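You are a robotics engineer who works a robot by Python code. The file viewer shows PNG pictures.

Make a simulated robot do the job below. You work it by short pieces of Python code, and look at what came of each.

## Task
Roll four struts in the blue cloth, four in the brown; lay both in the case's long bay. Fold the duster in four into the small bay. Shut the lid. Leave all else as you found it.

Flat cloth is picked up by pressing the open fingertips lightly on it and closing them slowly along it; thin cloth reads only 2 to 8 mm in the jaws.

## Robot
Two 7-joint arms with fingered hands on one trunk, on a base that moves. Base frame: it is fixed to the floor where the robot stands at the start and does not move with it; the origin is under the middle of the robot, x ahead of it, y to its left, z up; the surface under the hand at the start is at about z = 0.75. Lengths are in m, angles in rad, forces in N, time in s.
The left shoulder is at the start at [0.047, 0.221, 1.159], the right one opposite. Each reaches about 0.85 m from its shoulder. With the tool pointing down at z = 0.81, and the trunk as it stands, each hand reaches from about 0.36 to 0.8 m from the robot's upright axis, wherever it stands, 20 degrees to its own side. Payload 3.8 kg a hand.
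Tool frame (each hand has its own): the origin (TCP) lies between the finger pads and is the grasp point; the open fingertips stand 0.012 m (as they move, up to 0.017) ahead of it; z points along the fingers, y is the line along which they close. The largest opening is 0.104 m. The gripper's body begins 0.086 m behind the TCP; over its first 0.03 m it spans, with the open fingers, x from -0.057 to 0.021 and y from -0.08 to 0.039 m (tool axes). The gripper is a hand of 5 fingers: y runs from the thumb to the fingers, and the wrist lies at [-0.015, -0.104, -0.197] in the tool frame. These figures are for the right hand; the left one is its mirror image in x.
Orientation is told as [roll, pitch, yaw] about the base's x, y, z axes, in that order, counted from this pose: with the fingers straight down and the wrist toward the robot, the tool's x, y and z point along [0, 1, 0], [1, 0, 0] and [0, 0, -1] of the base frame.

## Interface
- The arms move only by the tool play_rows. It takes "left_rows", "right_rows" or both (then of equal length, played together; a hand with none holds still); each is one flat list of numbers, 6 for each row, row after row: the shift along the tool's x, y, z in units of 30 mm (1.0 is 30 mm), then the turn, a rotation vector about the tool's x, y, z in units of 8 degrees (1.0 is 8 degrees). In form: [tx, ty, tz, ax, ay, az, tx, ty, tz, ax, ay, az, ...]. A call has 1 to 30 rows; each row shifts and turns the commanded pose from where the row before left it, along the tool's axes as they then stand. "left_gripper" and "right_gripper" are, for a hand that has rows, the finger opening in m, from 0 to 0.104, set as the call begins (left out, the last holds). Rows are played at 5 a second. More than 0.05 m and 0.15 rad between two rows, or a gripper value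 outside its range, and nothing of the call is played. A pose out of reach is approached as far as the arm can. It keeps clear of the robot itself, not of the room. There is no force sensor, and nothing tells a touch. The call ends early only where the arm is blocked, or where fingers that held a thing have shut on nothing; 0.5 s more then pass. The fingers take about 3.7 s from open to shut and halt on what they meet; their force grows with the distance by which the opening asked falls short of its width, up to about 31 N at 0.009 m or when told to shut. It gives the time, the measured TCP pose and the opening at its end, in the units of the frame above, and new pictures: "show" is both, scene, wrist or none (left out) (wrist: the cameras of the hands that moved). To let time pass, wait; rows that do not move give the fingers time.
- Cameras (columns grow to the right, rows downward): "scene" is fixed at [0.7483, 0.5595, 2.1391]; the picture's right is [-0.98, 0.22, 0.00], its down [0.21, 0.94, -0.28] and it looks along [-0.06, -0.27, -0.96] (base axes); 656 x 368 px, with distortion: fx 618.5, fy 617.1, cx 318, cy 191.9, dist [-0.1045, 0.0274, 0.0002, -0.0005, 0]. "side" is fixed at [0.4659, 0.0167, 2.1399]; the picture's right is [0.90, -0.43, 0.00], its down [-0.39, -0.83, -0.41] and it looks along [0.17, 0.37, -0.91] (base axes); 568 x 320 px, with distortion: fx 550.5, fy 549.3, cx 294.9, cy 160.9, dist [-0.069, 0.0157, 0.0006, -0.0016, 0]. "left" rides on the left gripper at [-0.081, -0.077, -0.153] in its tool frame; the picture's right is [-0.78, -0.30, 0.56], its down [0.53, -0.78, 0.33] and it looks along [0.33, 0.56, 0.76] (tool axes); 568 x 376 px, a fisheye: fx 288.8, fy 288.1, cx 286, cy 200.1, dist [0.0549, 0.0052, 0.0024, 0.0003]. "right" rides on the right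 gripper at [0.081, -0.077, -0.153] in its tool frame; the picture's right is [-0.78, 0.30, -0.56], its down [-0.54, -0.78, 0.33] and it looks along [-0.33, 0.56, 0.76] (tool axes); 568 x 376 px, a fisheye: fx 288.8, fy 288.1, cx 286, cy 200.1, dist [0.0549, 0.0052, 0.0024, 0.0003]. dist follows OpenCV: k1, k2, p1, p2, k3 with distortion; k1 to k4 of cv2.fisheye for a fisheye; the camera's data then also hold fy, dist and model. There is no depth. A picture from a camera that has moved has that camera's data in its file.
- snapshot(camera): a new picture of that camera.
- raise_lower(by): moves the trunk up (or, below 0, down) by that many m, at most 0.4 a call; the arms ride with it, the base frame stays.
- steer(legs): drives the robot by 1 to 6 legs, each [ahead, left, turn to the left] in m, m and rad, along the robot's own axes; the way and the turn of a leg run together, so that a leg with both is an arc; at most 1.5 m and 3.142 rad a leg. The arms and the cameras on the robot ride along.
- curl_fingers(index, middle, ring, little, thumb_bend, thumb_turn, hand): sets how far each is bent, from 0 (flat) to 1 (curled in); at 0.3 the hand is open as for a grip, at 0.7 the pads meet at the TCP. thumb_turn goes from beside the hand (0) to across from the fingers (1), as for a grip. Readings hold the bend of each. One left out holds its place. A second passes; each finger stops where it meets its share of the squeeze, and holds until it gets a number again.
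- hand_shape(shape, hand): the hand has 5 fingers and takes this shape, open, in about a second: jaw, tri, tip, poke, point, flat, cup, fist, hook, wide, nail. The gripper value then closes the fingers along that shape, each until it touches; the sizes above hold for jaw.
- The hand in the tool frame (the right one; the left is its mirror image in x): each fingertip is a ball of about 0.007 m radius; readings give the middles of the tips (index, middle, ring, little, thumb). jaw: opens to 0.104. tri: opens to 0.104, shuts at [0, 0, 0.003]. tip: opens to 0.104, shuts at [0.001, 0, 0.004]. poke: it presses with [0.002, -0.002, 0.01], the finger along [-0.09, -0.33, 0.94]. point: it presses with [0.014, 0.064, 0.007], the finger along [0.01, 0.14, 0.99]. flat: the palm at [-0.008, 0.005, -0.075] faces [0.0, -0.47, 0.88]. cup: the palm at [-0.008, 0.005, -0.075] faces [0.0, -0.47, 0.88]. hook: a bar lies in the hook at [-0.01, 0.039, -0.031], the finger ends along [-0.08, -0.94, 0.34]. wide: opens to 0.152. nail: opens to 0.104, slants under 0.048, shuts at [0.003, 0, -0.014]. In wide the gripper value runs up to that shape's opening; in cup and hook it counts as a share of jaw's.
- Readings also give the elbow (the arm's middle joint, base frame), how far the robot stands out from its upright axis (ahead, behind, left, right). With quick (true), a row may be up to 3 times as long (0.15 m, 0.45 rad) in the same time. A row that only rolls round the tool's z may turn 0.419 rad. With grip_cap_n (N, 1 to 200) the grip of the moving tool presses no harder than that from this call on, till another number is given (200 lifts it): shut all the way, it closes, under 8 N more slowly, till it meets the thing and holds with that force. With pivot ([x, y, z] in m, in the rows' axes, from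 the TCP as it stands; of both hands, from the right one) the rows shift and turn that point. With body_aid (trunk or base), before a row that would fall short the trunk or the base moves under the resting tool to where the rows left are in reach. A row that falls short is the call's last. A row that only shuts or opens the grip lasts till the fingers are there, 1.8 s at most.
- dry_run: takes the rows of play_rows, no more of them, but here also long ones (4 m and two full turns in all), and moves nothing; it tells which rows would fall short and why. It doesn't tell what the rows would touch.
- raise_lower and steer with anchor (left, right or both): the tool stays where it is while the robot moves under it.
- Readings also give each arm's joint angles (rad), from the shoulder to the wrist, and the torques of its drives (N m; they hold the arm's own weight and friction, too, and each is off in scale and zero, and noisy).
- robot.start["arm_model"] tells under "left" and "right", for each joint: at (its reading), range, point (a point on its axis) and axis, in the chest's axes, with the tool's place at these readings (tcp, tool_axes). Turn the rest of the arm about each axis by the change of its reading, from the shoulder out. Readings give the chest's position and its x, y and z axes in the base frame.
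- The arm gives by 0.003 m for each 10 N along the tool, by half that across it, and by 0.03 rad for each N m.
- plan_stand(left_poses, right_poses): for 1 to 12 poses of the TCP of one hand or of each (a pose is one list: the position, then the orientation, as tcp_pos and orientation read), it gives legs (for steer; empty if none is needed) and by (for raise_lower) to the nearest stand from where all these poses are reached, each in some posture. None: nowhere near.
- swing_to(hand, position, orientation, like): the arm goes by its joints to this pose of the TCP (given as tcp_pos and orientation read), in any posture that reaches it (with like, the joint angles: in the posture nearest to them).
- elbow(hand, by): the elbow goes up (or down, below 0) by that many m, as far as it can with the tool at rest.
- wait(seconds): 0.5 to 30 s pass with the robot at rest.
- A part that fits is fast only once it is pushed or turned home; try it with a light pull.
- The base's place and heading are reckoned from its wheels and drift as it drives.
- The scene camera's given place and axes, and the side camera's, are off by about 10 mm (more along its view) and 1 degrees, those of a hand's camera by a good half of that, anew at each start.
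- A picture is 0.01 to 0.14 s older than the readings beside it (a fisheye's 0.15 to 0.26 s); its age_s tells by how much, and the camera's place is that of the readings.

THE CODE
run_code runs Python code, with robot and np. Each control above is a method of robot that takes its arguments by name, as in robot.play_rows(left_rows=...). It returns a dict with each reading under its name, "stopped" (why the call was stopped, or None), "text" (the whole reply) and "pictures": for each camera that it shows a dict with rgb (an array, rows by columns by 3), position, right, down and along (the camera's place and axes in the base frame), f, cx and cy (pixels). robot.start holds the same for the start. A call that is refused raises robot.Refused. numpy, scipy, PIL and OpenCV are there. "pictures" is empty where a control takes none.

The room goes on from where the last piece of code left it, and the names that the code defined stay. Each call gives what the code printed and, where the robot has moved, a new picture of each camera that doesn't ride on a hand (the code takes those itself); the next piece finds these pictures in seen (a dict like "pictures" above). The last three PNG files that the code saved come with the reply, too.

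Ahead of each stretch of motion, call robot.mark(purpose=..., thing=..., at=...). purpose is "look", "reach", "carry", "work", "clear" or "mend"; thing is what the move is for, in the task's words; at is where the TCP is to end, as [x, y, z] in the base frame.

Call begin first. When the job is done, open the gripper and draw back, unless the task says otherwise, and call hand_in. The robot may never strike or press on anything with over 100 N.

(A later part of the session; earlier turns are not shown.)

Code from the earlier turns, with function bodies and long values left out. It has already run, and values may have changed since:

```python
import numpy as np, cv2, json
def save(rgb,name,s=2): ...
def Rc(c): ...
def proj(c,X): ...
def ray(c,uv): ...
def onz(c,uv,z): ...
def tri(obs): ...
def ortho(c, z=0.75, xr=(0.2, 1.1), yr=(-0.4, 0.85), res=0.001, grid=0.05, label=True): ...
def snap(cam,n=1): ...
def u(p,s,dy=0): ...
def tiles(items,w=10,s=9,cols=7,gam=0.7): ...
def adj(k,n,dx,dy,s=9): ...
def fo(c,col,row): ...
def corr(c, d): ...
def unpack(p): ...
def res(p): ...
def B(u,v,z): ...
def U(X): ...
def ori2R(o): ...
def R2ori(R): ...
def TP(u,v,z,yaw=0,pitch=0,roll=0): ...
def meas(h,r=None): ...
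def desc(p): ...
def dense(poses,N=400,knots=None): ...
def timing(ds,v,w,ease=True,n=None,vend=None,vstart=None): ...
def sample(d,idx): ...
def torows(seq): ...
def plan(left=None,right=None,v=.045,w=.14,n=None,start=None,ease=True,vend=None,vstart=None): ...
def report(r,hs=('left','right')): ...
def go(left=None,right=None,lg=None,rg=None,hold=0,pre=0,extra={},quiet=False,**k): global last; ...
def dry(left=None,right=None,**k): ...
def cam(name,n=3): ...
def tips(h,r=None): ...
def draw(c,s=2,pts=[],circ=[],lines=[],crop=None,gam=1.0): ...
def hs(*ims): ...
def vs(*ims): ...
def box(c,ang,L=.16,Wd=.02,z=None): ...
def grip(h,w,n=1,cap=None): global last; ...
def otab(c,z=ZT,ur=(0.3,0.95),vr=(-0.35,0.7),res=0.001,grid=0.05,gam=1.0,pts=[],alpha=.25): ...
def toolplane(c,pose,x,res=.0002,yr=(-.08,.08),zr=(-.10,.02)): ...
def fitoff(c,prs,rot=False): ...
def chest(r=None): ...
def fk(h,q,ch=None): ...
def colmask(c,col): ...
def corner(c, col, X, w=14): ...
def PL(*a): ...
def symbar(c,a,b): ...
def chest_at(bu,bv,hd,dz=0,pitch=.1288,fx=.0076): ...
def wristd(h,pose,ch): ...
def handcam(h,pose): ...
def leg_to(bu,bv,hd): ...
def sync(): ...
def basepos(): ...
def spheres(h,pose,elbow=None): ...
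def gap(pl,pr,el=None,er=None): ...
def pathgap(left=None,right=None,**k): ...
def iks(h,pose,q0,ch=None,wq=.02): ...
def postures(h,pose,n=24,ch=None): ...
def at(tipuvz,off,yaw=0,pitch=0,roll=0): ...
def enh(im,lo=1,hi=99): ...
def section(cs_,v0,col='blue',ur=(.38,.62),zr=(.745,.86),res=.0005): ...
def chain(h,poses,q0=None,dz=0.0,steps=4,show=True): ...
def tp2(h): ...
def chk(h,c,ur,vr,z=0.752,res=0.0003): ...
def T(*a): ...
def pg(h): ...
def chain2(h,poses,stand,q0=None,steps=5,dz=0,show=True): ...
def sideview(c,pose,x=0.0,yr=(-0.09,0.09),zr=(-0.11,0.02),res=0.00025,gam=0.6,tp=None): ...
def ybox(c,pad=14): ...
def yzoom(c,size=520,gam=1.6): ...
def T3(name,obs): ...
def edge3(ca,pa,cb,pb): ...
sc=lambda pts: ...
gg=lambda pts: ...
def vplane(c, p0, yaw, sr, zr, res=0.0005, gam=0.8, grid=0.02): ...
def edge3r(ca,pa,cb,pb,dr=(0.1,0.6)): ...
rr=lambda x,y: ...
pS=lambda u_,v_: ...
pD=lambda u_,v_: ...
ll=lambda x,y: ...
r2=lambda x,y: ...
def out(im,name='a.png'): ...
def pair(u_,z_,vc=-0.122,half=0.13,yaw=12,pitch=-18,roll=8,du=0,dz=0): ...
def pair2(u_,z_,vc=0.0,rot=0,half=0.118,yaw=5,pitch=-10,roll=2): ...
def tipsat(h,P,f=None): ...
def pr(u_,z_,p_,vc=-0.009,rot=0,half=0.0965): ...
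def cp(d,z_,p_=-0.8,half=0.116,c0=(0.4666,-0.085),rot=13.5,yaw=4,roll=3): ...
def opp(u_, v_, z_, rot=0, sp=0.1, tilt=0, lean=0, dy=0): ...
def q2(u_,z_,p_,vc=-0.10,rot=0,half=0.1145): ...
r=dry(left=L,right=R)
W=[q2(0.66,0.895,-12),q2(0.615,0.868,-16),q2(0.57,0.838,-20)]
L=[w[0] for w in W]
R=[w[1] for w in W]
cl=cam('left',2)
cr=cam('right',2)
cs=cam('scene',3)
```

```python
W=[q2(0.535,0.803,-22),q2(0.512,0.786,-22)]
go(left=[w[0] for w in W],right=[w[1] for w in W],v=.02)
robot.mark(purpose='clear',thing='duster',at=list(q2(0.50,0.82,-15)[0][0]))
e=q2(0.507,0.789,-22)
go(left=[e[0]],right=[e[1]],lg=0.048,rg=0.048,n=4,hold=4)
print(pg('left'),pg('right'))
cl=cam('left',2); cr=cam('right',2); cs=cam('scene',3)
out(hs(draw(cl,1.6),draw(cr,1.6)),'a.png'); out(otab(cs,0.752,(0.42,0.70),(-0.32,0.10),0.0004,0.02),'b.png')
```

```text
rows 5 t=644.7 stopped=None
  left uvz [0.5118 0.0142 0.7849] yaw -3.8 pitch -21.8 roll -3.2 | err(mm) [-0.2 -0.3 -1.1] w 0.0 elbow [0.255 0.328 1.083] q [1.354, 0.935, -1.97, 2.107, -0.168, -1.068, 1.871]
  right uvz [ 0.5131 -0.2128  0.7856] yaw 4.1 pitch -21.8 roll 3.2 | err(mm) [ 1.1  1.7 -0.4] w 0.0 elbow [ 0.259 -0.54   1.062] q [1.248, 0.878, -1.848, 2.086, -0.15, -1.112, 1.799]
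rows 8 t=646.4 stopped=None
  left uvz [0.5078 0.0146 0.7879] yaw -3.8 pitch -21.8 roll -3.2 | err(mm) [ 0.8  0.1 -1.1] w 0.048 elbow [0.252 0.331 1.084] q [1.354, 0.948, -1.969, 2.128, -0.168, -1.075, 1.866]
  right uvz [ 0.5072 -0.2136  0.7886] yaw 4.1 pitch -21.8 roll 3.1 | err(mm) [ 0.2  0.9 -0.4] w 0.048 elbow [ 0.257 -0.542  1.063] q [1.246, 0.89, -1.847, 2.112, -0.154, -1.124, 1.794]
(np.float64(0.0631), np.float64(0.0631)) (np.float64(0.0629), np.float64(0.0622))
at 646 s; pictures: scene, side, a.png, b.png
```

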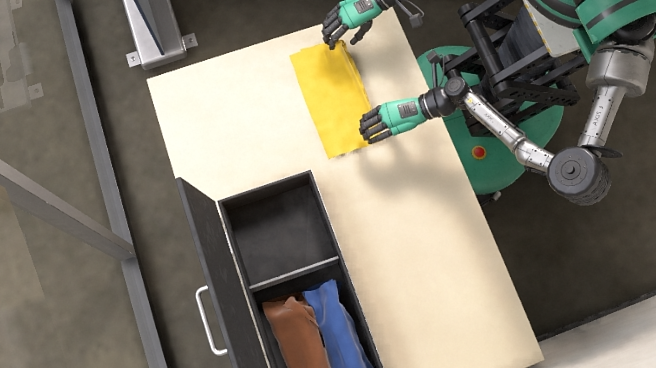

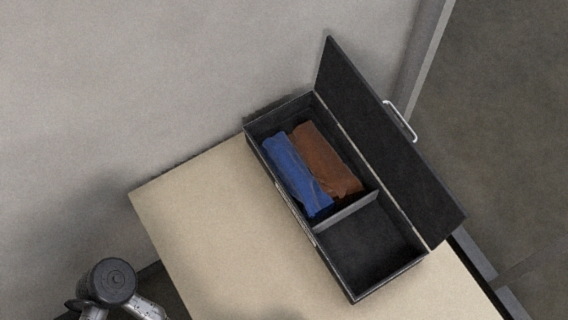

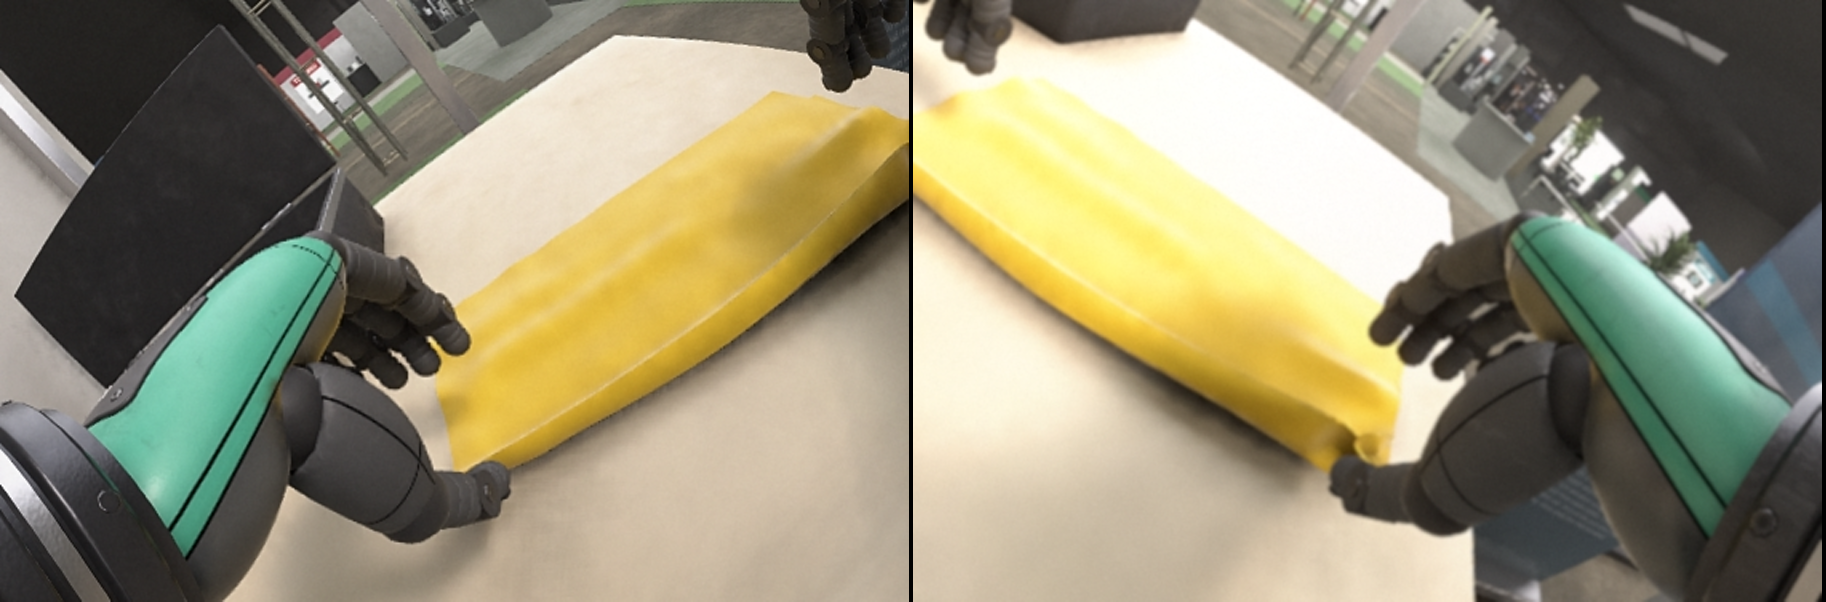

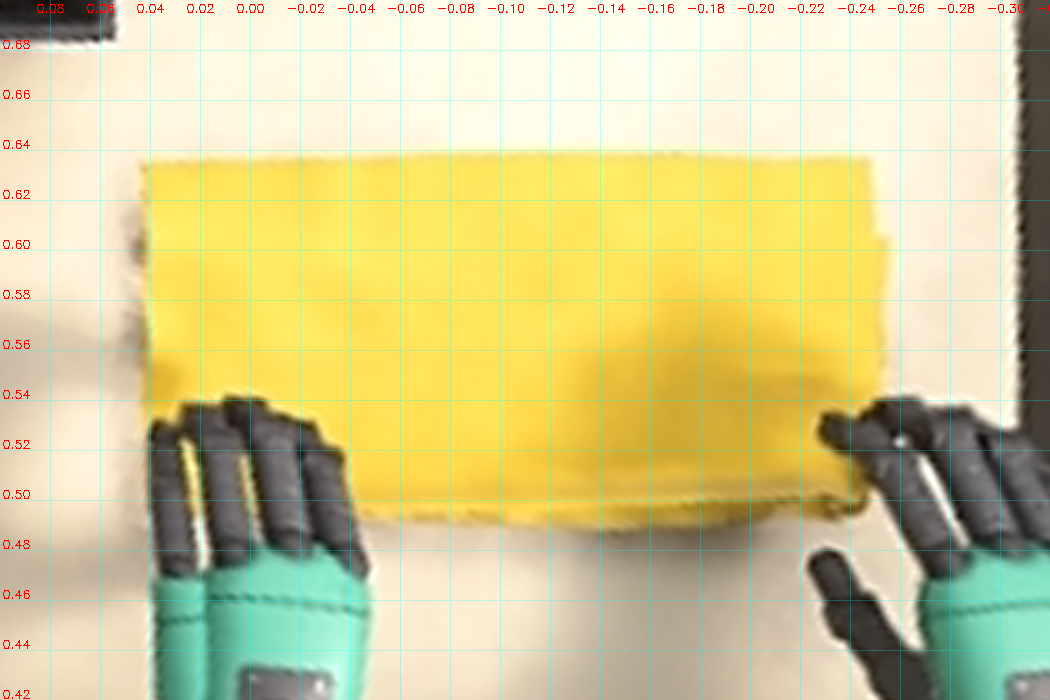

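```python
cl=cam('left',4); cr=cam('right',4); cs=cam('scene',6)
out(hs(draw(cl,7,crop=(450,40,568,170),gam=1.4),draw(cr,7,crop=(210,170,330,310),gam=1.8)),'a.png')
out(hs(draw(cs,12,crop=(280,25,360,85),gam=1.8),draw(cs,12,crop=(315,115,385,175),gam=1.8)),'b.png')
```

```text
at 646 s; pictures: a.png, b.png
```

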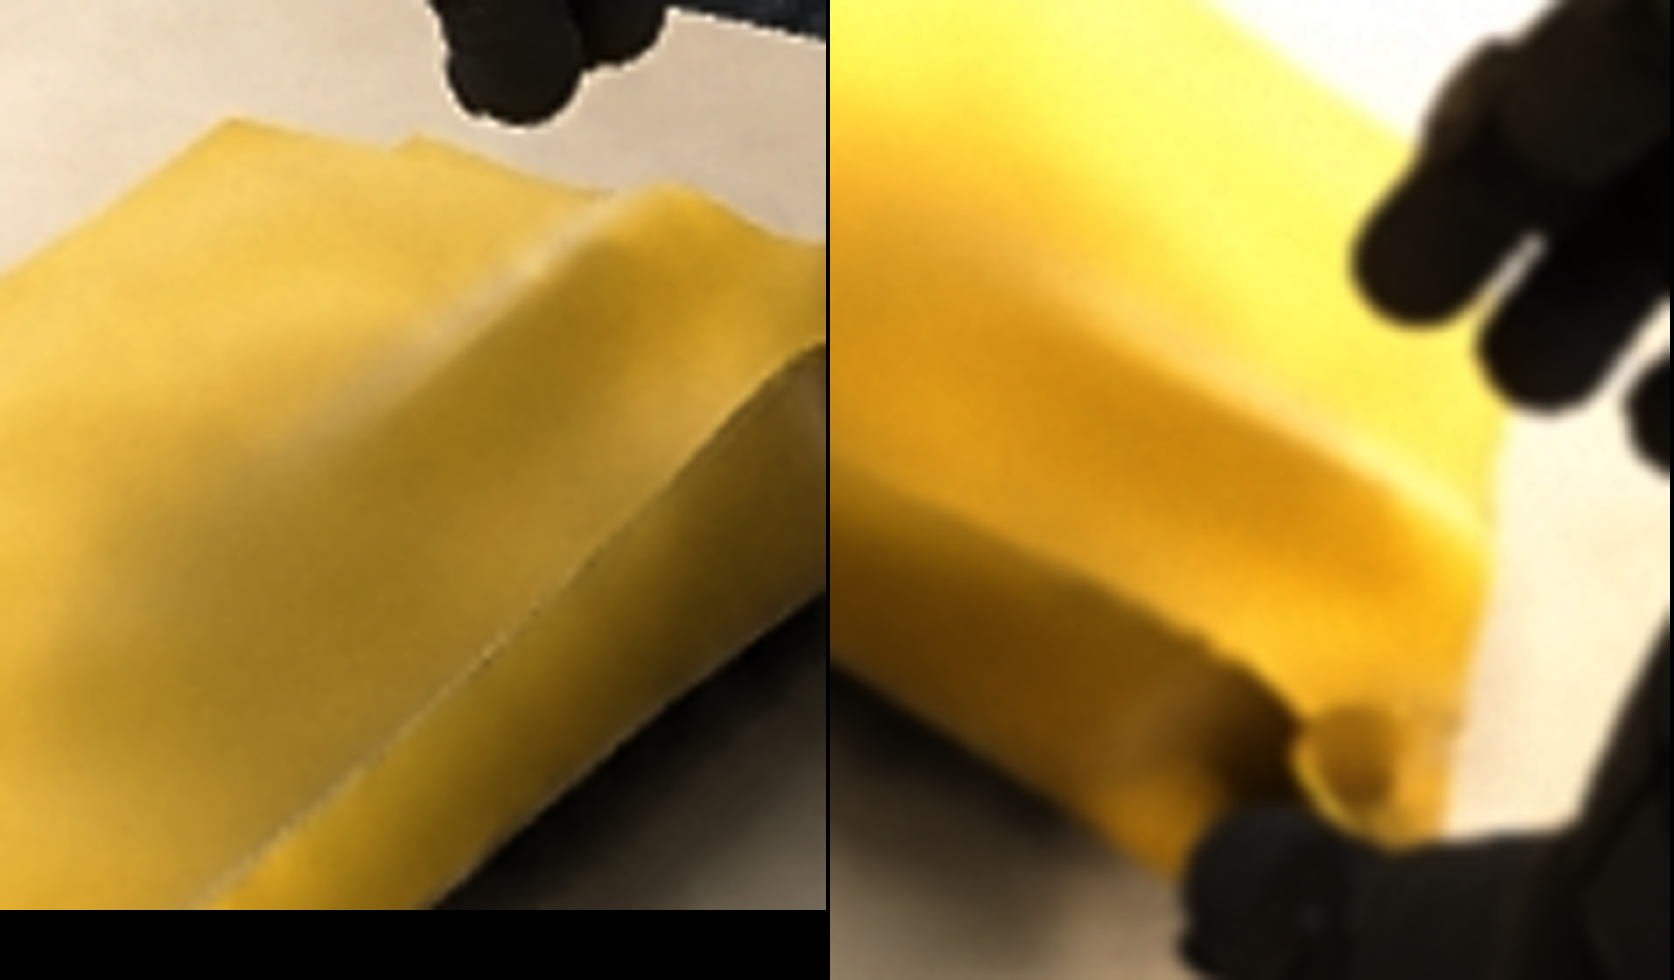

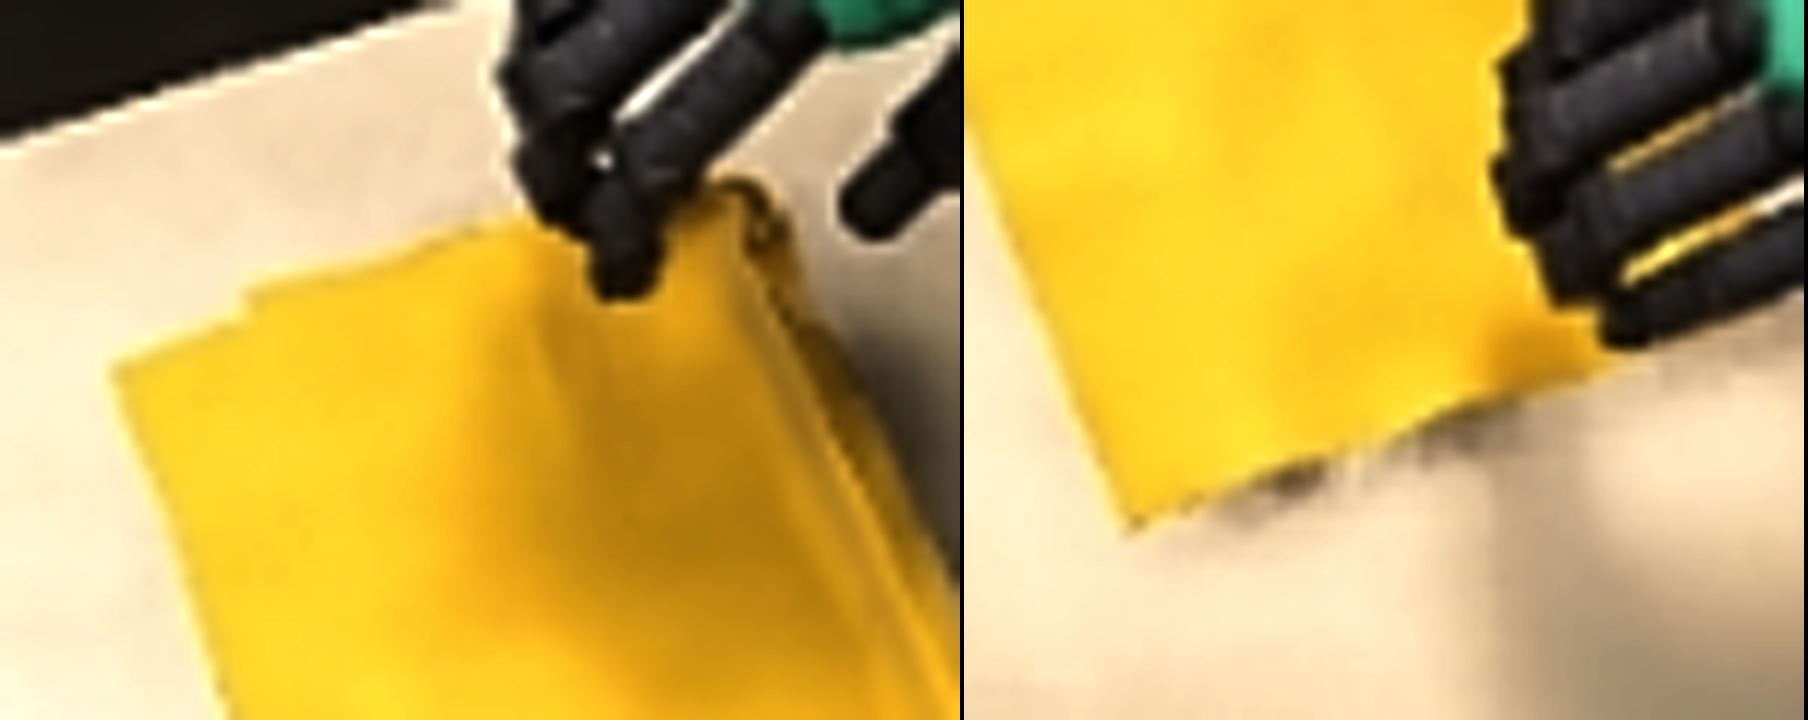

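```python
def opp(u_,v_,z_,rot=0,sp=0.093,tl=0,tr=0,lean=0,dy=0,dzl=0):
    s,c_=np.sin(np.radians(rot)),np.cos(np.radians(rot))
    return (TP(u_+sp/2*c_,v_+sp/2*s,z_+dzl,rot-90+dy,lean,tl),TP(u_-sp/2*c_,v_-sp/2*s,z_,rot+90-dy,-lean,-tr))
BOX={'front':((0.689,0.080,0.75),(0.695,0.614,0.837)),'right':((0.689,0.080,0.75),(0.908,0.089,0.837)),'back':((0.898,0.080,0.75),(0.915,0.614,0.84)),
     'div':((0.689,0.279,0.75),(0.908,0.288,0.825)),'floor':((0.689,0.08,0.70),(0.908,0.614,0.759)),'lid':((0.905,0.08,0.84),(0.96,0.614,1.06))}
def casegap(h,P):
    C,r=spheres(h,P); C=np.array([U(c) for c in C]); o={}
    for k_,(a,b) in BOX.items():
        d=np.linalg.norm(np.maximum(np.maximum(np.array(a)-C,C-np.array(b)),0),axis=1)-r; o[k_]=(round(float(d.min()),3),int(d.argmin()))
    return o
for tl,tr,dy in((0,0,0),(2,8,0),(2,8,-5),(16,20,0),(18,20,0),(18,22,-5),(20,24,-5)):
    print(tl,tr,dy,gap(*opp(0.55,0,0.76,tl=tl,tr=tr,dy=dy)))
for stand in((0.14,0.06,0),(0.15,0.07,0)):
  for tl,tr in((18,22),(22,24)):
    print('stand',stand,tl,tr)
    P=[opp(0.65,0.05,0.92,tl=2,tr=8),opp(0.79,0.05,0.885,tl=tl,tr=tr),opp(0.79,0.15,0.86,tl=tl,tr=tr),opp(0.79,0.22,0.787,tl=tl,tr=tr)]
    chain2('left',[p[0] for p in P],stand); chain2('right',[p[1] for p in P],stand)
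    print(casegap('left',P[-1][0])); print(casegap('right',P[-1][1]))
```

```text
0 0 0 (0.015, (4, 3))
2 8 0 (0.016, (5, 3))
2 8 -5 (0.02, (5, 3))
16 20 0 (0.006, (5, 3))
18 20 0 (0.004, (5, 3))
18 22 -5 (0.01, (5, 3))
20 24 -5 (0.009, (5, 3))
stand (0.14, 0.06, 0) 18 22
l [0.696 0.05  0.92 ] err 0.0010 [ 2.17  0.16 -2.51  1.27  0.01  0.74  1.69] elb [0.457 0.311 1.269]
l [0.836 0.05  0.885] err 0.0018 [ 1.72 -0.09 -2.48  0.36 -0.02  0.92  1.47] elb [0.477 0.236 1.14 ]
l [0.836 0.15  0.86 ] err 0.0003 [ 1.75  0.15 -2.45  0.56 -0.01  0.9   1.3 ] elb [0.479 0.305 1.151]
l [0.836 0.22  0.787] err 0.0328 [ 1.48  0.14 -2.4   0.19  0.02  1.02  1.11] elb [0.467 0.3   1.074]
r [0.604 0.05  0.92 ] err 0.0029 [ 1.87  0.71 -1.89  1.86  1.89 -0.71 -0.63] elb [ 0.425 -0.329  1.19 ]
r [0.743 0.05  0.885] err 0.0001 [ 1.7   0.51 -1.82  1.39  1.89 -0.62 -0.99] elb [ 0.456 -0.279  1.151]
r [0.744 0.15  0.86 ] err 0.0000 [ 1.66  0.21 -1.85  1.18  1.84 -0.56 -0.87] elb [ 0.478 -0.195  1.138]
r [0.743 0.22  0.787] err 0.0002 [ 1.46 -0.09 -1.83  0.77  1.86 -0.53 -1.01] elb [ 0.465 -0.106  1.083]
{'front': (0.047, 12), 'right': (0.08, 2), 'back': (0.012, 3), 'div': (0.006, 4), 'floor': (0.014, 0), 'lid': (0.02, 3)}
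{'front': (-0.001, 5), 'right': (0.064, 5), 'back': (0.109, 3), 'div': (0.008, 2), 'floor': (0.014, 0), 'lid': (0.116, 3)}
stand (0.14, 0.06, 0) 22 24
l [0.696 0.05  0.92 ] err 0.0010 [ 2.17  0.16 -2.51  1.27  0.01  0.74  1.69] elb [0.457 0.311 1.269]
l [0.836 0.05  0.885] err 0.0004 [ 1.81 -0.   -2.45  0.62 -0.03  0.73  1.43] elb [0.48  0.261 1.169]
l [0.836 0.15  0.86 ] err 0.0001 [ 1.81  0.22 -2.43  0.73 -0.03  0.75  1.25] elb [0.477 0.324 1.167]
l [0.836 0.22  0.787] err 0.0004 [ 1.56  0.23 -2.37  0.43  0.    0.89  1.06] elb [0.47  0.327 1.097]
r [0.604 0.05  0.92 ] err 0.0029 [ 1.87  0.71 -1.89  1.86  1.89 -0.71 -0.63] elb [ 0.425 -0.329  1.19 ]
r [0.743 0.05  0.885] err 0.0001 [ 1.71  0.52 -1.84  1.42  1.85 -0.58 -0.97] elb [ 0.454 -0.283  1.153]
r [0.744 0.15  0.86 ] err 0.0001 [ 1.67  0.22 -1.88  1.21  1.79 -0.52 -0.82] elb [ 0.478 -0.199  1.141]
r [0.743 0.22  0.787] err 0.0002 [ 1.47 -0.07 -1.86  0.82  1.81 -0.49 -0.95] elb [ 0.467 -0.112  1.085]
{'front': (0.036, 12), 'right': (0.08, 2), 'back': (0.016, 3), 'div': (0.005, 5), 'floor': (0.014, 0), 'lid': (0.023, 3)}
{'front': (-0.004, 5), 'right': (0.064, 5), 'back': (0.11, 3), 'div': (0.008, 2), 'floor': (0.014, 0), 'lid': (0.117, 3)}
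stand (0.15, 0.07, 0) 18 22
l [0.696 0.05  0.92 ] err 0.0011 [ 2.19  0.15 -2.51  1.32  0.03  0.71  1.7 ] elb [0.465 0.318 1.274]
l [0.836 0.05  0.885] err 0.0006 [ 1.79 -0.05 -2.48  0.54 -0.02  0.82  1.49] elb [0.489 0.258 1.162]
l [0.836 0.15  0.86 ] err 0.0001 [ 1.81  0.18 -2.46  0.7  -0.01  0.82  1.31] elb [0.489 0.323 1.166]
l [0.836 0.22  0.787] err 0.0006 [ 1.56  0.19 -2.41  0.38  0.02  0.95  1.13] elb [0.481 0.327 1.095]
r [0.604 0.05  0.92 ] err 0.0030 [ 1.9   0.75 -1.92  1.91  1.89 -0.7  -0.63] elb [ 0.427 -0.33   1.194]
r [0.743 0.05  0.885] err 0.0001 [ 1.72  0.56 -1.85  1.45  1.89 -0.6  -0.98] elb [ 0.46  -0.281  1.156]
r [0.744 0.15  0.86 ] err 0.0001 [ 1.69  0.26 -1.89  1.26  1.82 -0.53 -0.82] elb [ 0.486 -0.199  1.146]
r [0.743 0.22  0.787] err 0.0001 [ 1.5  -0.02 -1.88  0.9   1.83 -0.49 -0.92] elb [ 0.481 -0.116  1.091]
{'front': (0.047, 12), 'right': (0.08, 2), 'back': (0.012, 3), 'div': (0.006, 4), 'floor': (0.014, 0), 'lid': (0.02, 3)}
{'front': (-0.001, 5), 'right': (0.064, 5), 'back': (0.109, 3), 'div': (0.008, 2), 'floor': (0.014, 0), 'lid': (0.116, 3)}
stand (0.15, 0.07, 0) 22 24
l [0.696 0.05  0.92 ] err 0.0011 [ 2.19  0.15 -2.51  1.32  0.03  0.71  1.7 ] elb [0.465 0.318 1.274]
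l [0.836 0.05  0.885] err 0.0002 [ 1.86  0.01 -2.46  0.72 -0.03  0.67  1.45] elb [0.489 0.274 1.181]
l [0.836 0.15  0.86 ] err 0.0001 [ 1.85  0.23 -2.44  0.84 -0.04  0.69  1.27] elb [0.486 0.34  1.178]
l [0.836 0.22  0.787] err 0.0001 [ 1.63  0.29 -2.38  0.62 -0.01  0.78  1.07] elb [0.481 0.354 1.117]
r [0.604 0.05  0.92 ] err 0.0030 [ 1.9   0.75 -1.92  1.91  1.89 -0.7  -0.63] elb [ 0.427 -0.33   1.194]
r [0.743 0.05  0.885] err 0.0001 [ 1.73  0.57 -1.87  1.49  1.85 -0.56 -0.95] elb [ 0.458 -0.285  1.159]
r [0.744 0.15  0.86 ] err 0.0001 [ 1.7   0.27 -1.91  1.29  1.77 -0.49 -0.77] elb [ 0.486 -0.202  1.149]
r [0.743 0.22  0.787] err 0.0001 [ 1.51 -0.01 -1.91  0.94  1.77 -0.44 -0.85] elb [ 0.482 -0.12   1.094]
{'front': (0.036, 12), 'right': (0.08, 2), 'back': (0.016, 3), 'div': (0.005, 5), 'floor': (0.014, 0), 'lid': (0.023, 3)}
{'front': (-0.004, 5), 'right': (0.064, 5), 'back': (0.11, 3), 'div': (0.008, 2), 'floor': (0.014, 0), 'lid': (0.117, 3)}
at 646 s; pictures: none, as the robot has not moved
```

```python
PL=[TP(0.512,0.016,0.825,-12,-14,-2),TP(0.565,0.0,0.85,-50,-6,0),TP(0.604,-0.05,0.835,-84,-1,3),opp(0.556,-0.104,0.805,sp=0.096,tl=2,tr=4,lean=-0.8)[0]]
PR=[TP(0.506,-0.216,0.825,12,-14,2),TP(0.50,-0.21,0.85,50,-6,0),TP(0.506,-0.16,0.835,84,-1,-3),opp(0.556,-0.104,0.805,sp=0.096,tl=2,tr=4,lean=0.8)[1]]
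print(pathgap(left=PL,right=PR))
a=chain('left',PL); b=chain('right',PR)
r=dry(left=PL,right=PR); print(r['text'][:40])
for stand in((0.15,0.15,-8),(0.15,0.13,-6)):
  for tl,tr in((10,12),(14,15)):
    print('stand',stand,tl,tr)
    P=[opp(0.67,0.05,0.92,sp=.096,tl=2,tr=4),opp(0.789,0.05,0.885,sp=.096,tl=tl,tr=tr),opp(0.789,0.15,0.86,sp=.096,tl=tl,tr=tr),opp(0.789,0.22,0.79,sp=.096,tl=tl,tr=tr)]
    chain2('left',[p[0] for p in P],stand,q0=a[-1][0]); chain2('right',[p[1] for p in P],stand,q0=b[-1][0])
    print(gap(*P[-1]))
```

```text
((0.018, (5, 3)), 15)
l [0.512 0.016 0.825] err 0.0001 [ 1.55  1.02 -1.98  2.17  0.2  -0.89  1.58] elb [0.248 0.343 1.123] wr [0.371 0.068 0.99 ]
l [ 0.565 -0.     0.85 ] err 0.0032 [ 1.88  0.85 -2.16  1.77  1.58 -0.35  0.03] elb [0.286 0.312 1.182] wr [0.496 0.105 1.035]
l [ 0.604 -0.05   0.835] err 0.0003 [ 1.57  0.55 -1.76  1.23  2.11 -0.84 -1.07] elb [0.336 0.237 1.121] wr [0.597 0.058 1.031]
l [ 0.604 -0.104  0.805] err 0.0001 [ 1.49  0.35 -1.73  1.02  2.14 -0.89 -1.19] elb [0.353 0.181 1.098] wr [0.612 0.003 1.001]
r [ 0.506 -0.216  0.825] err 0.0001 [ 1.42  0.97 -1.84  2.18  0.19 -0.98  1.53] elb [ 0.254 -0.558  1.101] wr [ 0.365 -0.268  0.991]
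r [ 0.5  -0.21  0.85] err 0.0012 [ 1.86  0.97 -2.13  2.03  1.13 -0.42  0.43] elb [ 0.261 -0.56   1.174] wr [ 0.431 -0.315  1.035]
r [ 0.506 -0.16   0.835] err 0.0004 [ 1.67  0.75 -1.9   1.73  1.9  -0.64 -0.74] elb [ 0.308 -0.511  1.143] wr [ 0.499 -0.268  1.031]
r [ 0.508 -0.104  0.805] err 0.0000 [ 1.59  0.56 -1.89  1.59  1.9  -0.63 -0.81] elb [ 0.336 -0.463  1.122] wr [ 0.509 -0.211  1.001]
15 rows: every row is in reach
left fingertips at the last pose, as now bent (base frame): [[0.609, -0.07, 0.801], [0.626, -0.068, 0.801], [0.643, -0.067, 0.806], [0.657, -0.066, 0.818], [0.609, -0.006, 0.801]]
right fingertips at the last pose, as now bent (base frame): [[0.508, -0.016, 0.8], [0.525, -0.015, 0.802], [0.542, -0.013, 0.807], [0.554, -0.009, 0.82], [0.521, -0.078, 0.801]]
every row is in reach
left fingertips at
stand (0.15, 0.15, -8) 10 12
l [0.718 0.05  0.92 ] err 0.0001 [ 1.74  0.39 -1.77  1.22  2.09 -0.89 -0.79] elb [0.518 0.405 1.165]
l [0.837 0.05  0.885] err 0.0325 [ 1.58 -0.09 -1.64  0.2   2.19 -1.04 -1.39] elb [0.502 0.267 1.122]
l [0.837 0.15  0.86 ] err 0.0079 [ 1.56  0.29 -1.65  0.62  2.18 -1.01 -1.38] elb [0.517 0.377 1.115]
l [0.837 0.22  0.79 ] err 0.0002 [ 1.42  0.33 -1.6   0.49  2.23 -1.02 -1.61] elb [0.509 0.391 1.08 ]
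r [0.622 0.05  0.92 ] err 0.0001 [ 1.75  0.7  -1.75  1.67  2.07 -0.93 -0.95] elb [ 0.382 -0.274  1.166]
r [0.741 0.05  0.885] err 0.0002 [ 1.62  0.42 -1.69  1.14  2.11 -0.94 -1.28] elb [ 0.427 -0.206  1.134]
r [0.741 0.15  0.86 ] err 0.0000 [ 1.59  0.18 -1.72  1.01  2.06 -0.85 -1.17] elb [ 0.45  -0.139  1.122]
r [0.741 0.22  0.79 ] err 0.0002 [ 1.44 -0.11 -1.73  0.65  2.06 -0.8  -1.28] elb [ 0.448 -0.053  1.079]
(0.012, (5, 3))
stand (0.15, 0.15, -8) 14 15
l [0.718 0.05  0.92 ] err 0.0001 [ 1.74  0.39 -1.77  1.22  2.09 -0.89 -0.79] elb [0.518 0.405 1.165]
l [0.837 0.05  0.885] err 0.0010 [ 1.59  0.03 -1.66  0.45  2.14 -0.94 -1.3 ] elb [0.513 0.302 1.124]
l [0.837 0.15  0.86 ] err 0.0003 [ 1.56  0.37 -1.67  0.79  2.13 -0.9  -1.33] elb [0.515 0.401 1.117]
l [0.837 0.22  0.79 ] err 0.0001 [ 1.42  0.44 -1.62  0.7   2.19 -0.9  -1.56] elb [0.504 0.422 1.082]
r [0.622 0.05  0.92 ] err 0.0001 [ 1.75  0.7  -1.75  1.67  2.07 -0.93 -0.95] elb [ 0.382 -0.274  1.166]
r [0.741 0.05  0.885] err 0.0001 [ 1.63  0.46 -1.69  1.2   2.07 -0.88 -1.27] elb [ 0.423 -0.216  1.134]
r [0.741 0.15  0.86 ] err 0.0000 [ 1.6   0.21 -1.74  1.08  2.02 -0.78 -1.15] elb [ 0.448 -0.149  1.124]
r [0.741 0.22  0.79 ] err 0.0001 [ 1.45 -0.06 -1.75  0.76  2.01 -0.72 -1.23] elb [ 0.449 -0.068  1.081]
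(0.008, (5, 3))
stand (0.15, 0.13, -6) 10 12
l [0.718 0.05  0.92 ] err 0.0001 [ 1.74  0.38 -1.76  1.22  2.1  -0.91 -0.83] elb [0.509 0.397 1.164]
l [0.837 0.05  0.885] err 0.0389 [ 1.58 -0.1  -1.63  0.2   2.19 -1.06 -1.42] elb [0.498 0.257 1.122]
l [0.837 0.15  0.86 ] err 0.0169 [ 1.55  0.25 -1.63  0.55  2.19 -1.05 -1.43] elb [0.51  0.357 1.114]
l [0.837 0.22  0.79 ] err 0.0010 [ 1.42  0.23 -1.58  0.3   2.25 -1.1  -1.71] elb [0.502 0.353 1.078]
r [0.622 0.05  0.92 ] err 0.0000 [ 1.77  0.71 -1.77  1.71  2.05 -0.9  -0.9 ] elb [ 0.396 -0.287  1.169]
r [0.741 0.05  0.885] err 0.0001 [ 1.63  0.45 -1.7   1.18  2.09 -0.91 -1.22] elb [ 0.437 -0.223  1.136]
r [0.741 0.15  0.86 ] err 0.0000 [ 1.6   0.19 -1.74  1.04  2.04 -0.82 -1.12] elb [ 0.46  -0.151  1.124]
r [0.741 0.22  0.79 ] err 0.0002 [ 1.44 -0.11 -1.74  0.66  2.05 -0.78 -1.23] elb [ 0.455 -0.063  1.08 ]
(0.012, (5, 3))
stand (0.15, 0.13, -6) 14 15
l [0.718 0.05  0.92 ] err 0.0001 [ 1.74  0.38 -1.76  1.22  2.1  -0.91 -0.83] elb [0.509 0.397 1.164]
l [0.837 0.05  0.885] err 0.0012 [ 1.59  0.01 -1.65  0.42  2.15 -0.97 -1.35] elb [0.506 0.288 1.123]
l [0.837 0.15  0.86 ] err 0.0003 [ 1.56  0.34 -1.65  0.74  2.15 -0.93 -1.39] elb [0.508 0.385 1.116]
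l [0.837 0.22  0.79 ] err 0.0001 [ 1.42  0.39 -1.6   0.61  2.2  -0.95 -1.63] elb [0.497 0.399 1.08 ]
r [0.622 0.05  0.92 ] err 0.0000 [ 1.77  0.71 -1.77  1.71  2.05 -0.9  -0.9 ] elb [ 0.396 -0.287  1.169]
r [0.741 0.05  0.885] err 0.0001 [ 1.64  0.48 -1.71  1.25  2.05 -0.85 -1.21] elb [ 0.433 -0.231  1.137]
r [0.741 0.15  0.86 ] err 0.0000 [ 1.61  0.22 -1.75  1.11  2.   -0.76 -1.09] elb [ 0.458 -0.16   1.126]
r [0.741 0.22  0.79 ] err 0.0001 [ 1.45 -0.06 -1.76  0.77  1.99 -0.7  -1.18] elb [ 0.457 -0.078  1.082]
(0.008, (5, 3))
at 646 s; pictures: scene, side
```

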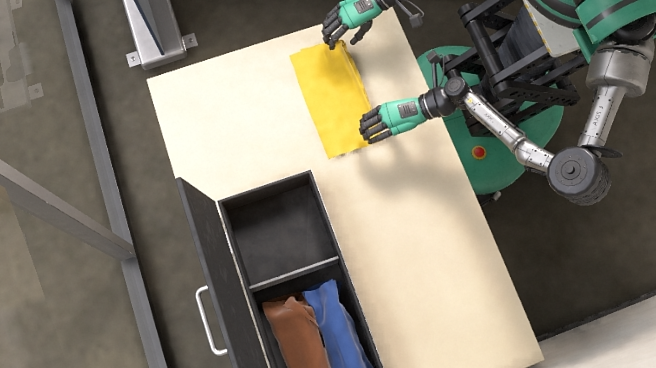

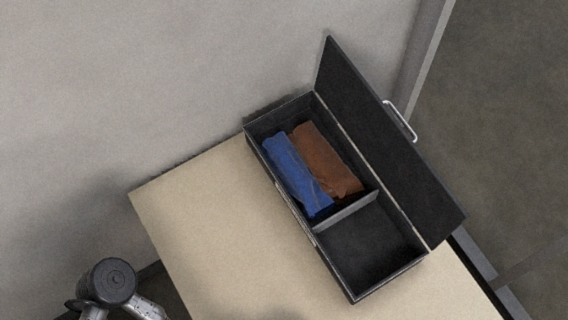

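```python
e=opp(0.556,-0.104,0.805,sp=0.102,tl=2,tr=4); PL[-1]=e[0]; PR[-1]=e[1]
robot.mark(purpose='reach',thing='duster',at=list(opp(0.556,-0.104,0.76)[0][0]))
go(left=PL,right=PR,lg=0.036,rg=0.036,v=.04,w=.12)
cl=cam('left',3); cr=cam('right',3); cs=cam('scene',3)
print(np.round(tipsat('left',meas('left')),4).tolist()); print(np.round(tipsat('right',meas('right')),4).tolist())
out(hs(draw(cl,1.6),draw(cr,1.6)),'a.png')
out(vs(chk('left',cl,(0.46,0.67),(-0.28,0.07),res=0.0003),chk('right',cr,(0.46,0.67),(-0.28,0.07),res=0.0003)),'b.png')
out(draw(cs,6,crop=(260,10,430,170)),'c.png')
```

```text
rows 16 t=650.0 stopped=None
  left uvz [ 0.6069 -0.105   0.8036] yaw -89.9 pitch -0.2 roll 1.8 | err(mm) [-0.1 -1.  -1.4] w 0.0357 elbow [0.355 0.175 1.101] q [1.511, 0.326, -1.765, 0.993, 2.173, -0.895, -1.197]
  right uvz [ 0.5056 -0.1026  0.8045] yaw 90.0 pitch 0.1 roll -3.8 | err(mm) [ 0.6  1.4 -0.5] w 0.0348 elbow [ 0.339 -0.458  1.134] q [1.642, 0.534, -1.951, 1.593, 1.941, -0.6, -0.799]
[[0.6011, -0.13, 0.8003], [0.6174, -0.1296, 0.8006], [0.6349, -0.1315, 0.8045], [0.648, -0.1335, 0.8169], [0.6071, -0.0806, 0.8008]]
[[0.5004, -0.0789, 0.8002], [0.5171, -0.0776, 0.8016], [0.5333, -0.0764, 0.8061], [0.548, -0.0749, 0.8194], [0.5058, -0.1283, 0.8016]]
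at 650 s; pictures: scene, side, a.png, b.png, c.png
```

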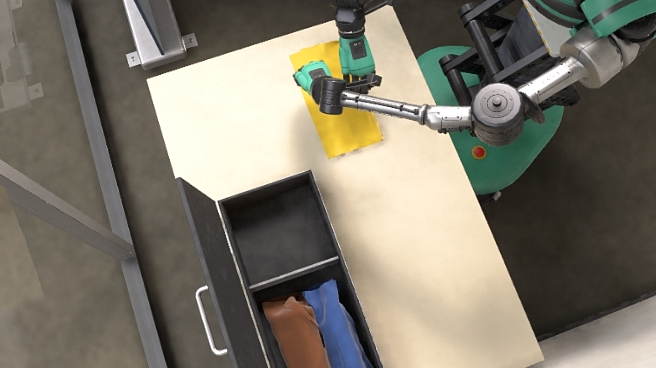

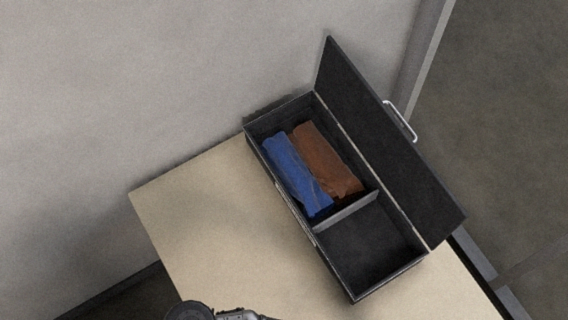

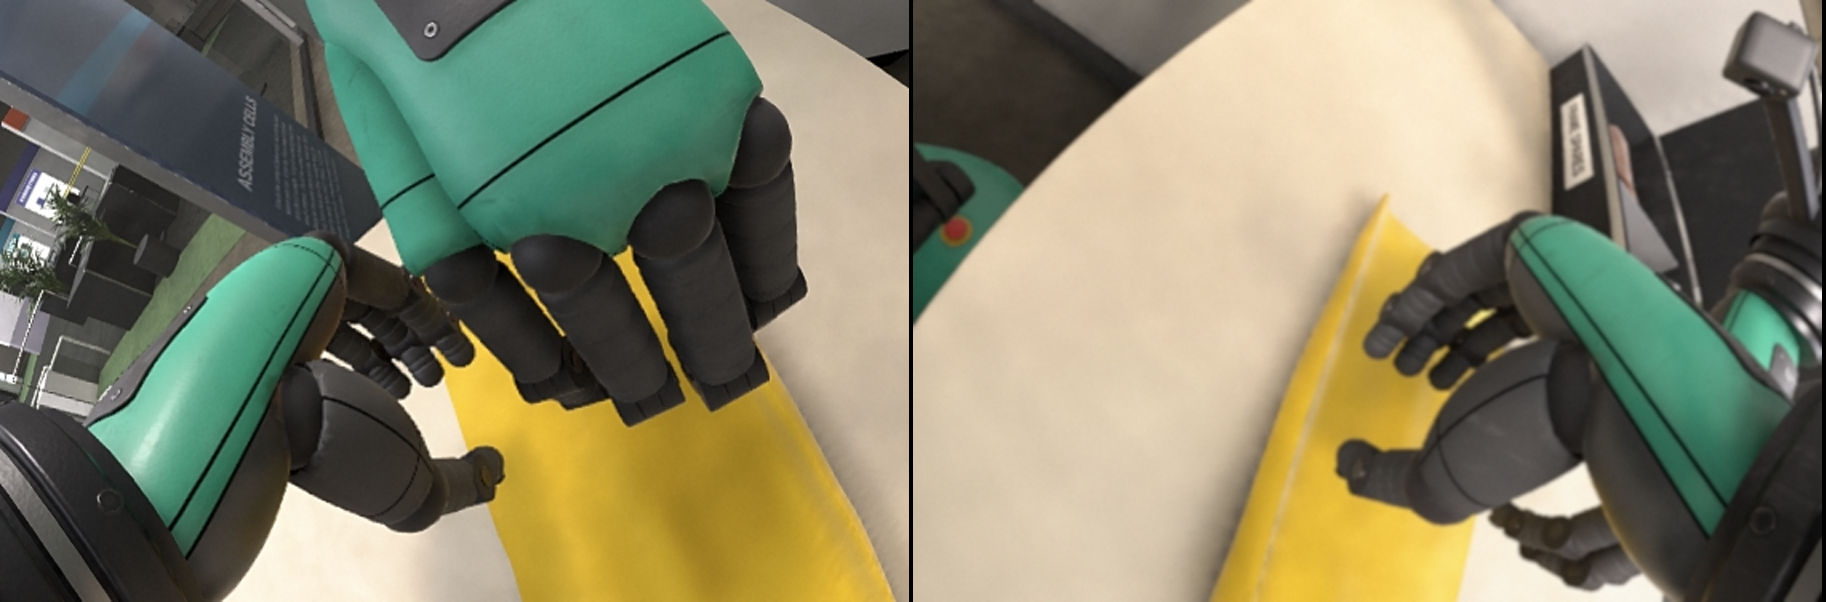

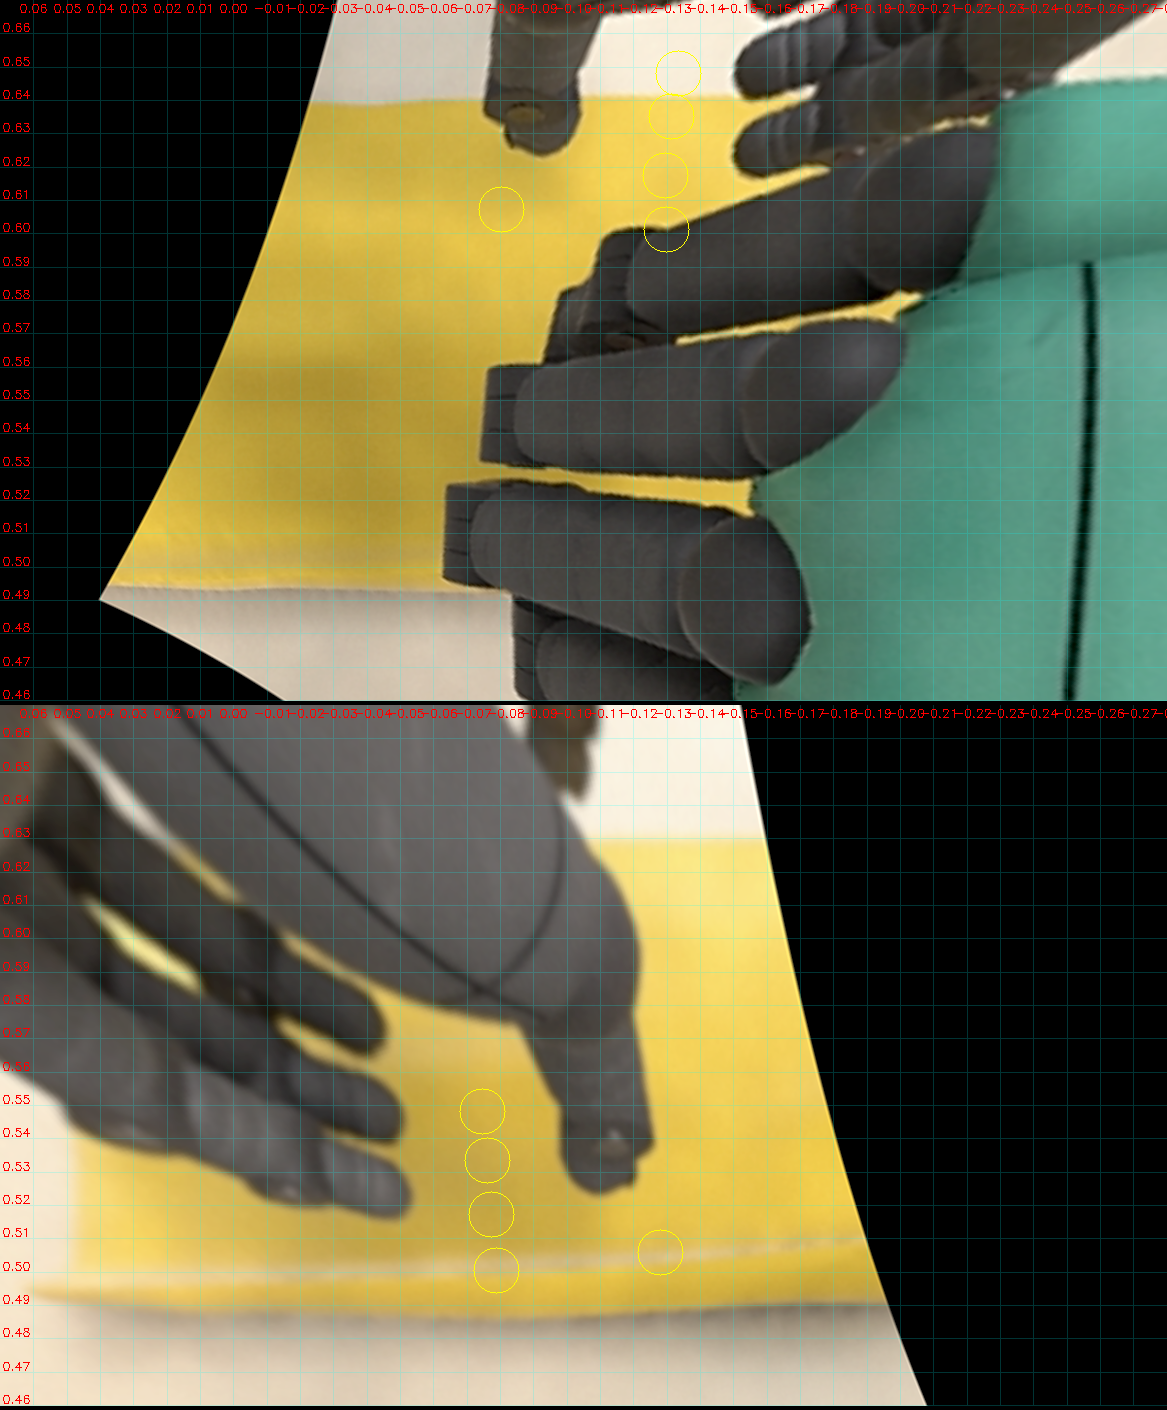

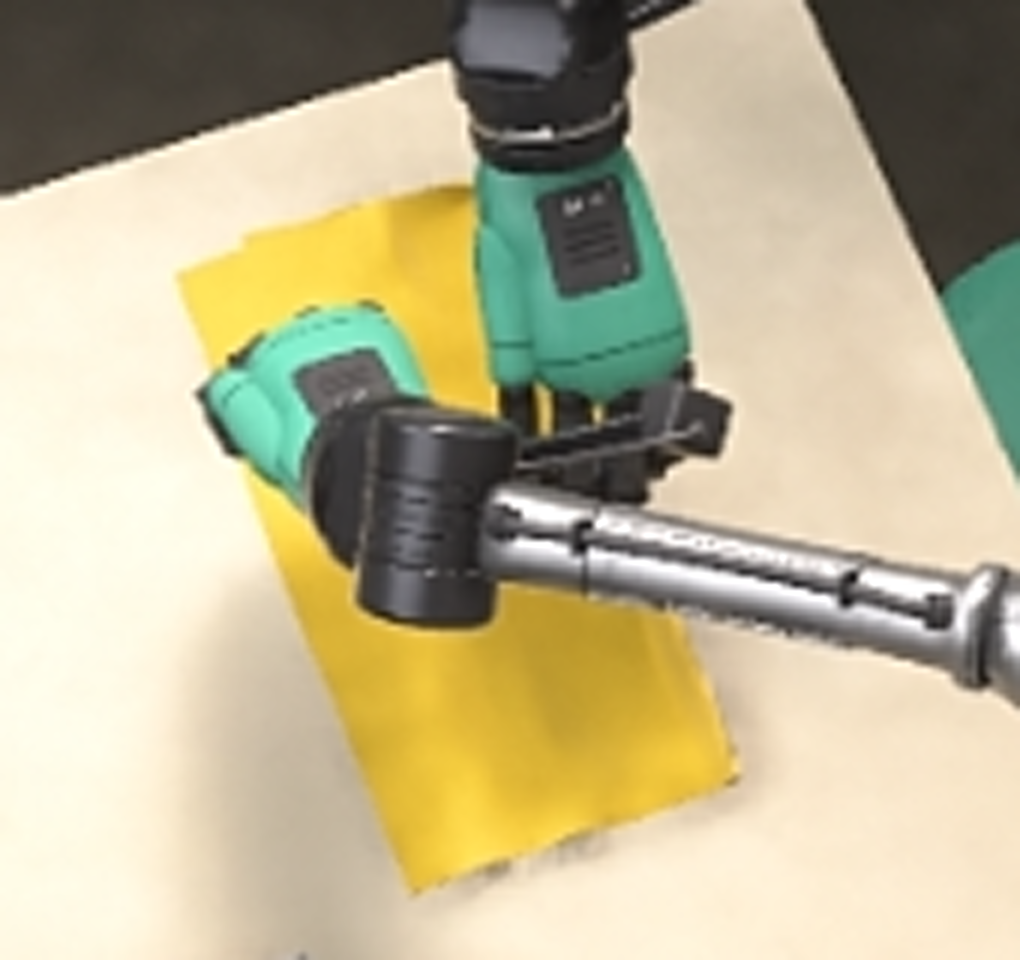

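```python
def o2(z_,**k): 
    kw=dict(sp=0.098,tl=2,tr=3); kw.update(k); u_=kw.pop('u',0.557); v_=kw.pop('v',-0.103)
    l,r=opp(u_,v_,z_,**kw); return l,r
e=o2(0.758); e=(TP(0.606,-0.102,0.758,-90,-0.6,2),TP(0.508,-0.1045,0.7575,90,-0.6,-3))
go(left=[e[0]],right=[e[1]],n=5,hold=1)
print(np.round(tipsat('left',meas('left')),4).tolist()); print(np.round(tipsat('right',meas('right')),4).tolist())
robot.mark(purpose='work',thing='duster',at=list(B(0.606,-0.103,0.80)))
e=(TP(0.606,-0.102,0.7585,-90,-0.6,2),TP(0.508,-0.1045,0.758,90,-0.6,-3))
go(left=[e[0]],right=[e[1]],lg=0.0,rg=0.0,n=4,hold=4,extra={'grip_cap_n':20})
print(pg('left'),pg('right'))
cl=cam('left',1); cr=cam('right',1); a0=hs(draw(cl,1.6),draw(cr,1.6))
e=(TP(0.6055,-0.102,0.80,-90,-0.6,2),TP(0.508,-0.1045,0.7995,90,-0.6,-3))
go(left=[e[0]],right=[e[1]],n=4)
print(pg('left'),pg('right'))
cl=cam('left',2); cr=cam('right',2); cs=cam('scene',2)
out(a0,'a.png'); out(hs(draw(cl,1.6),draw(cr,1.6)),'b.png'); out(draw(cs,6,crop=(260,10,430,170)),'c.png')
```

```text
rows 6 t=651.7 stopped=None
  left uvz [ 0.6062 -0.1028  0.7612] yaw -89.8 pitch -0.8 roll 2.3 | err(mm) [ 0.2 -0.8  3.2] w 0.036 elbow [0.351 0.163 1.077] q [1.422, 0.283, -1.759, 0.888, 2.197, -0.862, -1.302]
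  right uvz [ 0.5089 -0.1028  0.7601] yaw 89.8 pitch -0.7 roll -3.5 | err(mm) [0.9 1.7 2.6] w 0.036 elbow [ 0.339 -0.448  1.101] q [1.515, 0.499, -1.922, 1.48, 1.948, -0.574, -0.901]
[[0.6005, -0.1279, 0.7581], [0.6168, -0.1274, 0.7586], [0.6343, -0.1293, 0.7626], [0.6473, -0.1311, 0.7751], [0.608, -0.0764, 0.7586]]
[[0.5035, -0.0778, 0.7564], [0.5205, -0.0779, 0.7575], [0.5367, -0.0768, 0.7619], [0.5515, -0.0755, 0.7751], [0.5089, -0.1288, 0.7561]]
rows 8 t=655.3 stopped=None
  left uvz [ 0.6063 -0.103   0.7618] yaw -89.8 pitch -0.9 roll 2.3 | err(mm) [ 0.3 -1.   3.3] w 0.0 elbow [0.351 0.163 1.077] q [1.424, 0.283, -1.758, 0.888, 2.199, -0.862, -1.302]
  right uvz [ 0.5092 -0.1025  0.7606] yaw 89.9 pitch -0.7 roll -3.6 | err(mm) [1.2 2.  2.6] w 0.0 elbow [ 0.339 -0.448  1.102] q [1.515, 0.499, -1.92, 1.48, 1.946, -0.574, -0.902]
(np.float64(0.0104), np.float64(0.0079)) (np.float64(0.0111), np.float64(0.0127))
rows 4 t=656.5 stopped=None
  left uvz [ 0.6056 -0.1022  0.7991] yaw -89.8 pitch -0.8 roll 2.2 | err(mm) [ 0.1 -0.2 -0.9] w 0.0 elbow [0.353 0.179 1.102] q [1.511, 0.337, -1.789, 1.004, 2.208, -0.869, -1.223]
  right uvz [ 0.5088 -0.1033  0.7996] yaw 89.9 pitch -0.8 roll -3.0 | err(mm) [0.8 1.2 0.1] w 0.0 elbow [ 0.338 -0.458  1.126] q [1.606, 0.534, -1.923, 1.557, 1.969, -0.613, -0.846]
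(np.float64(0.0104), np.float64(0.0079)) (np.float64(0.0109), np.float64(0.0123))
at 657 s; pictures: scene, side, a.png, b.png, c.png
```

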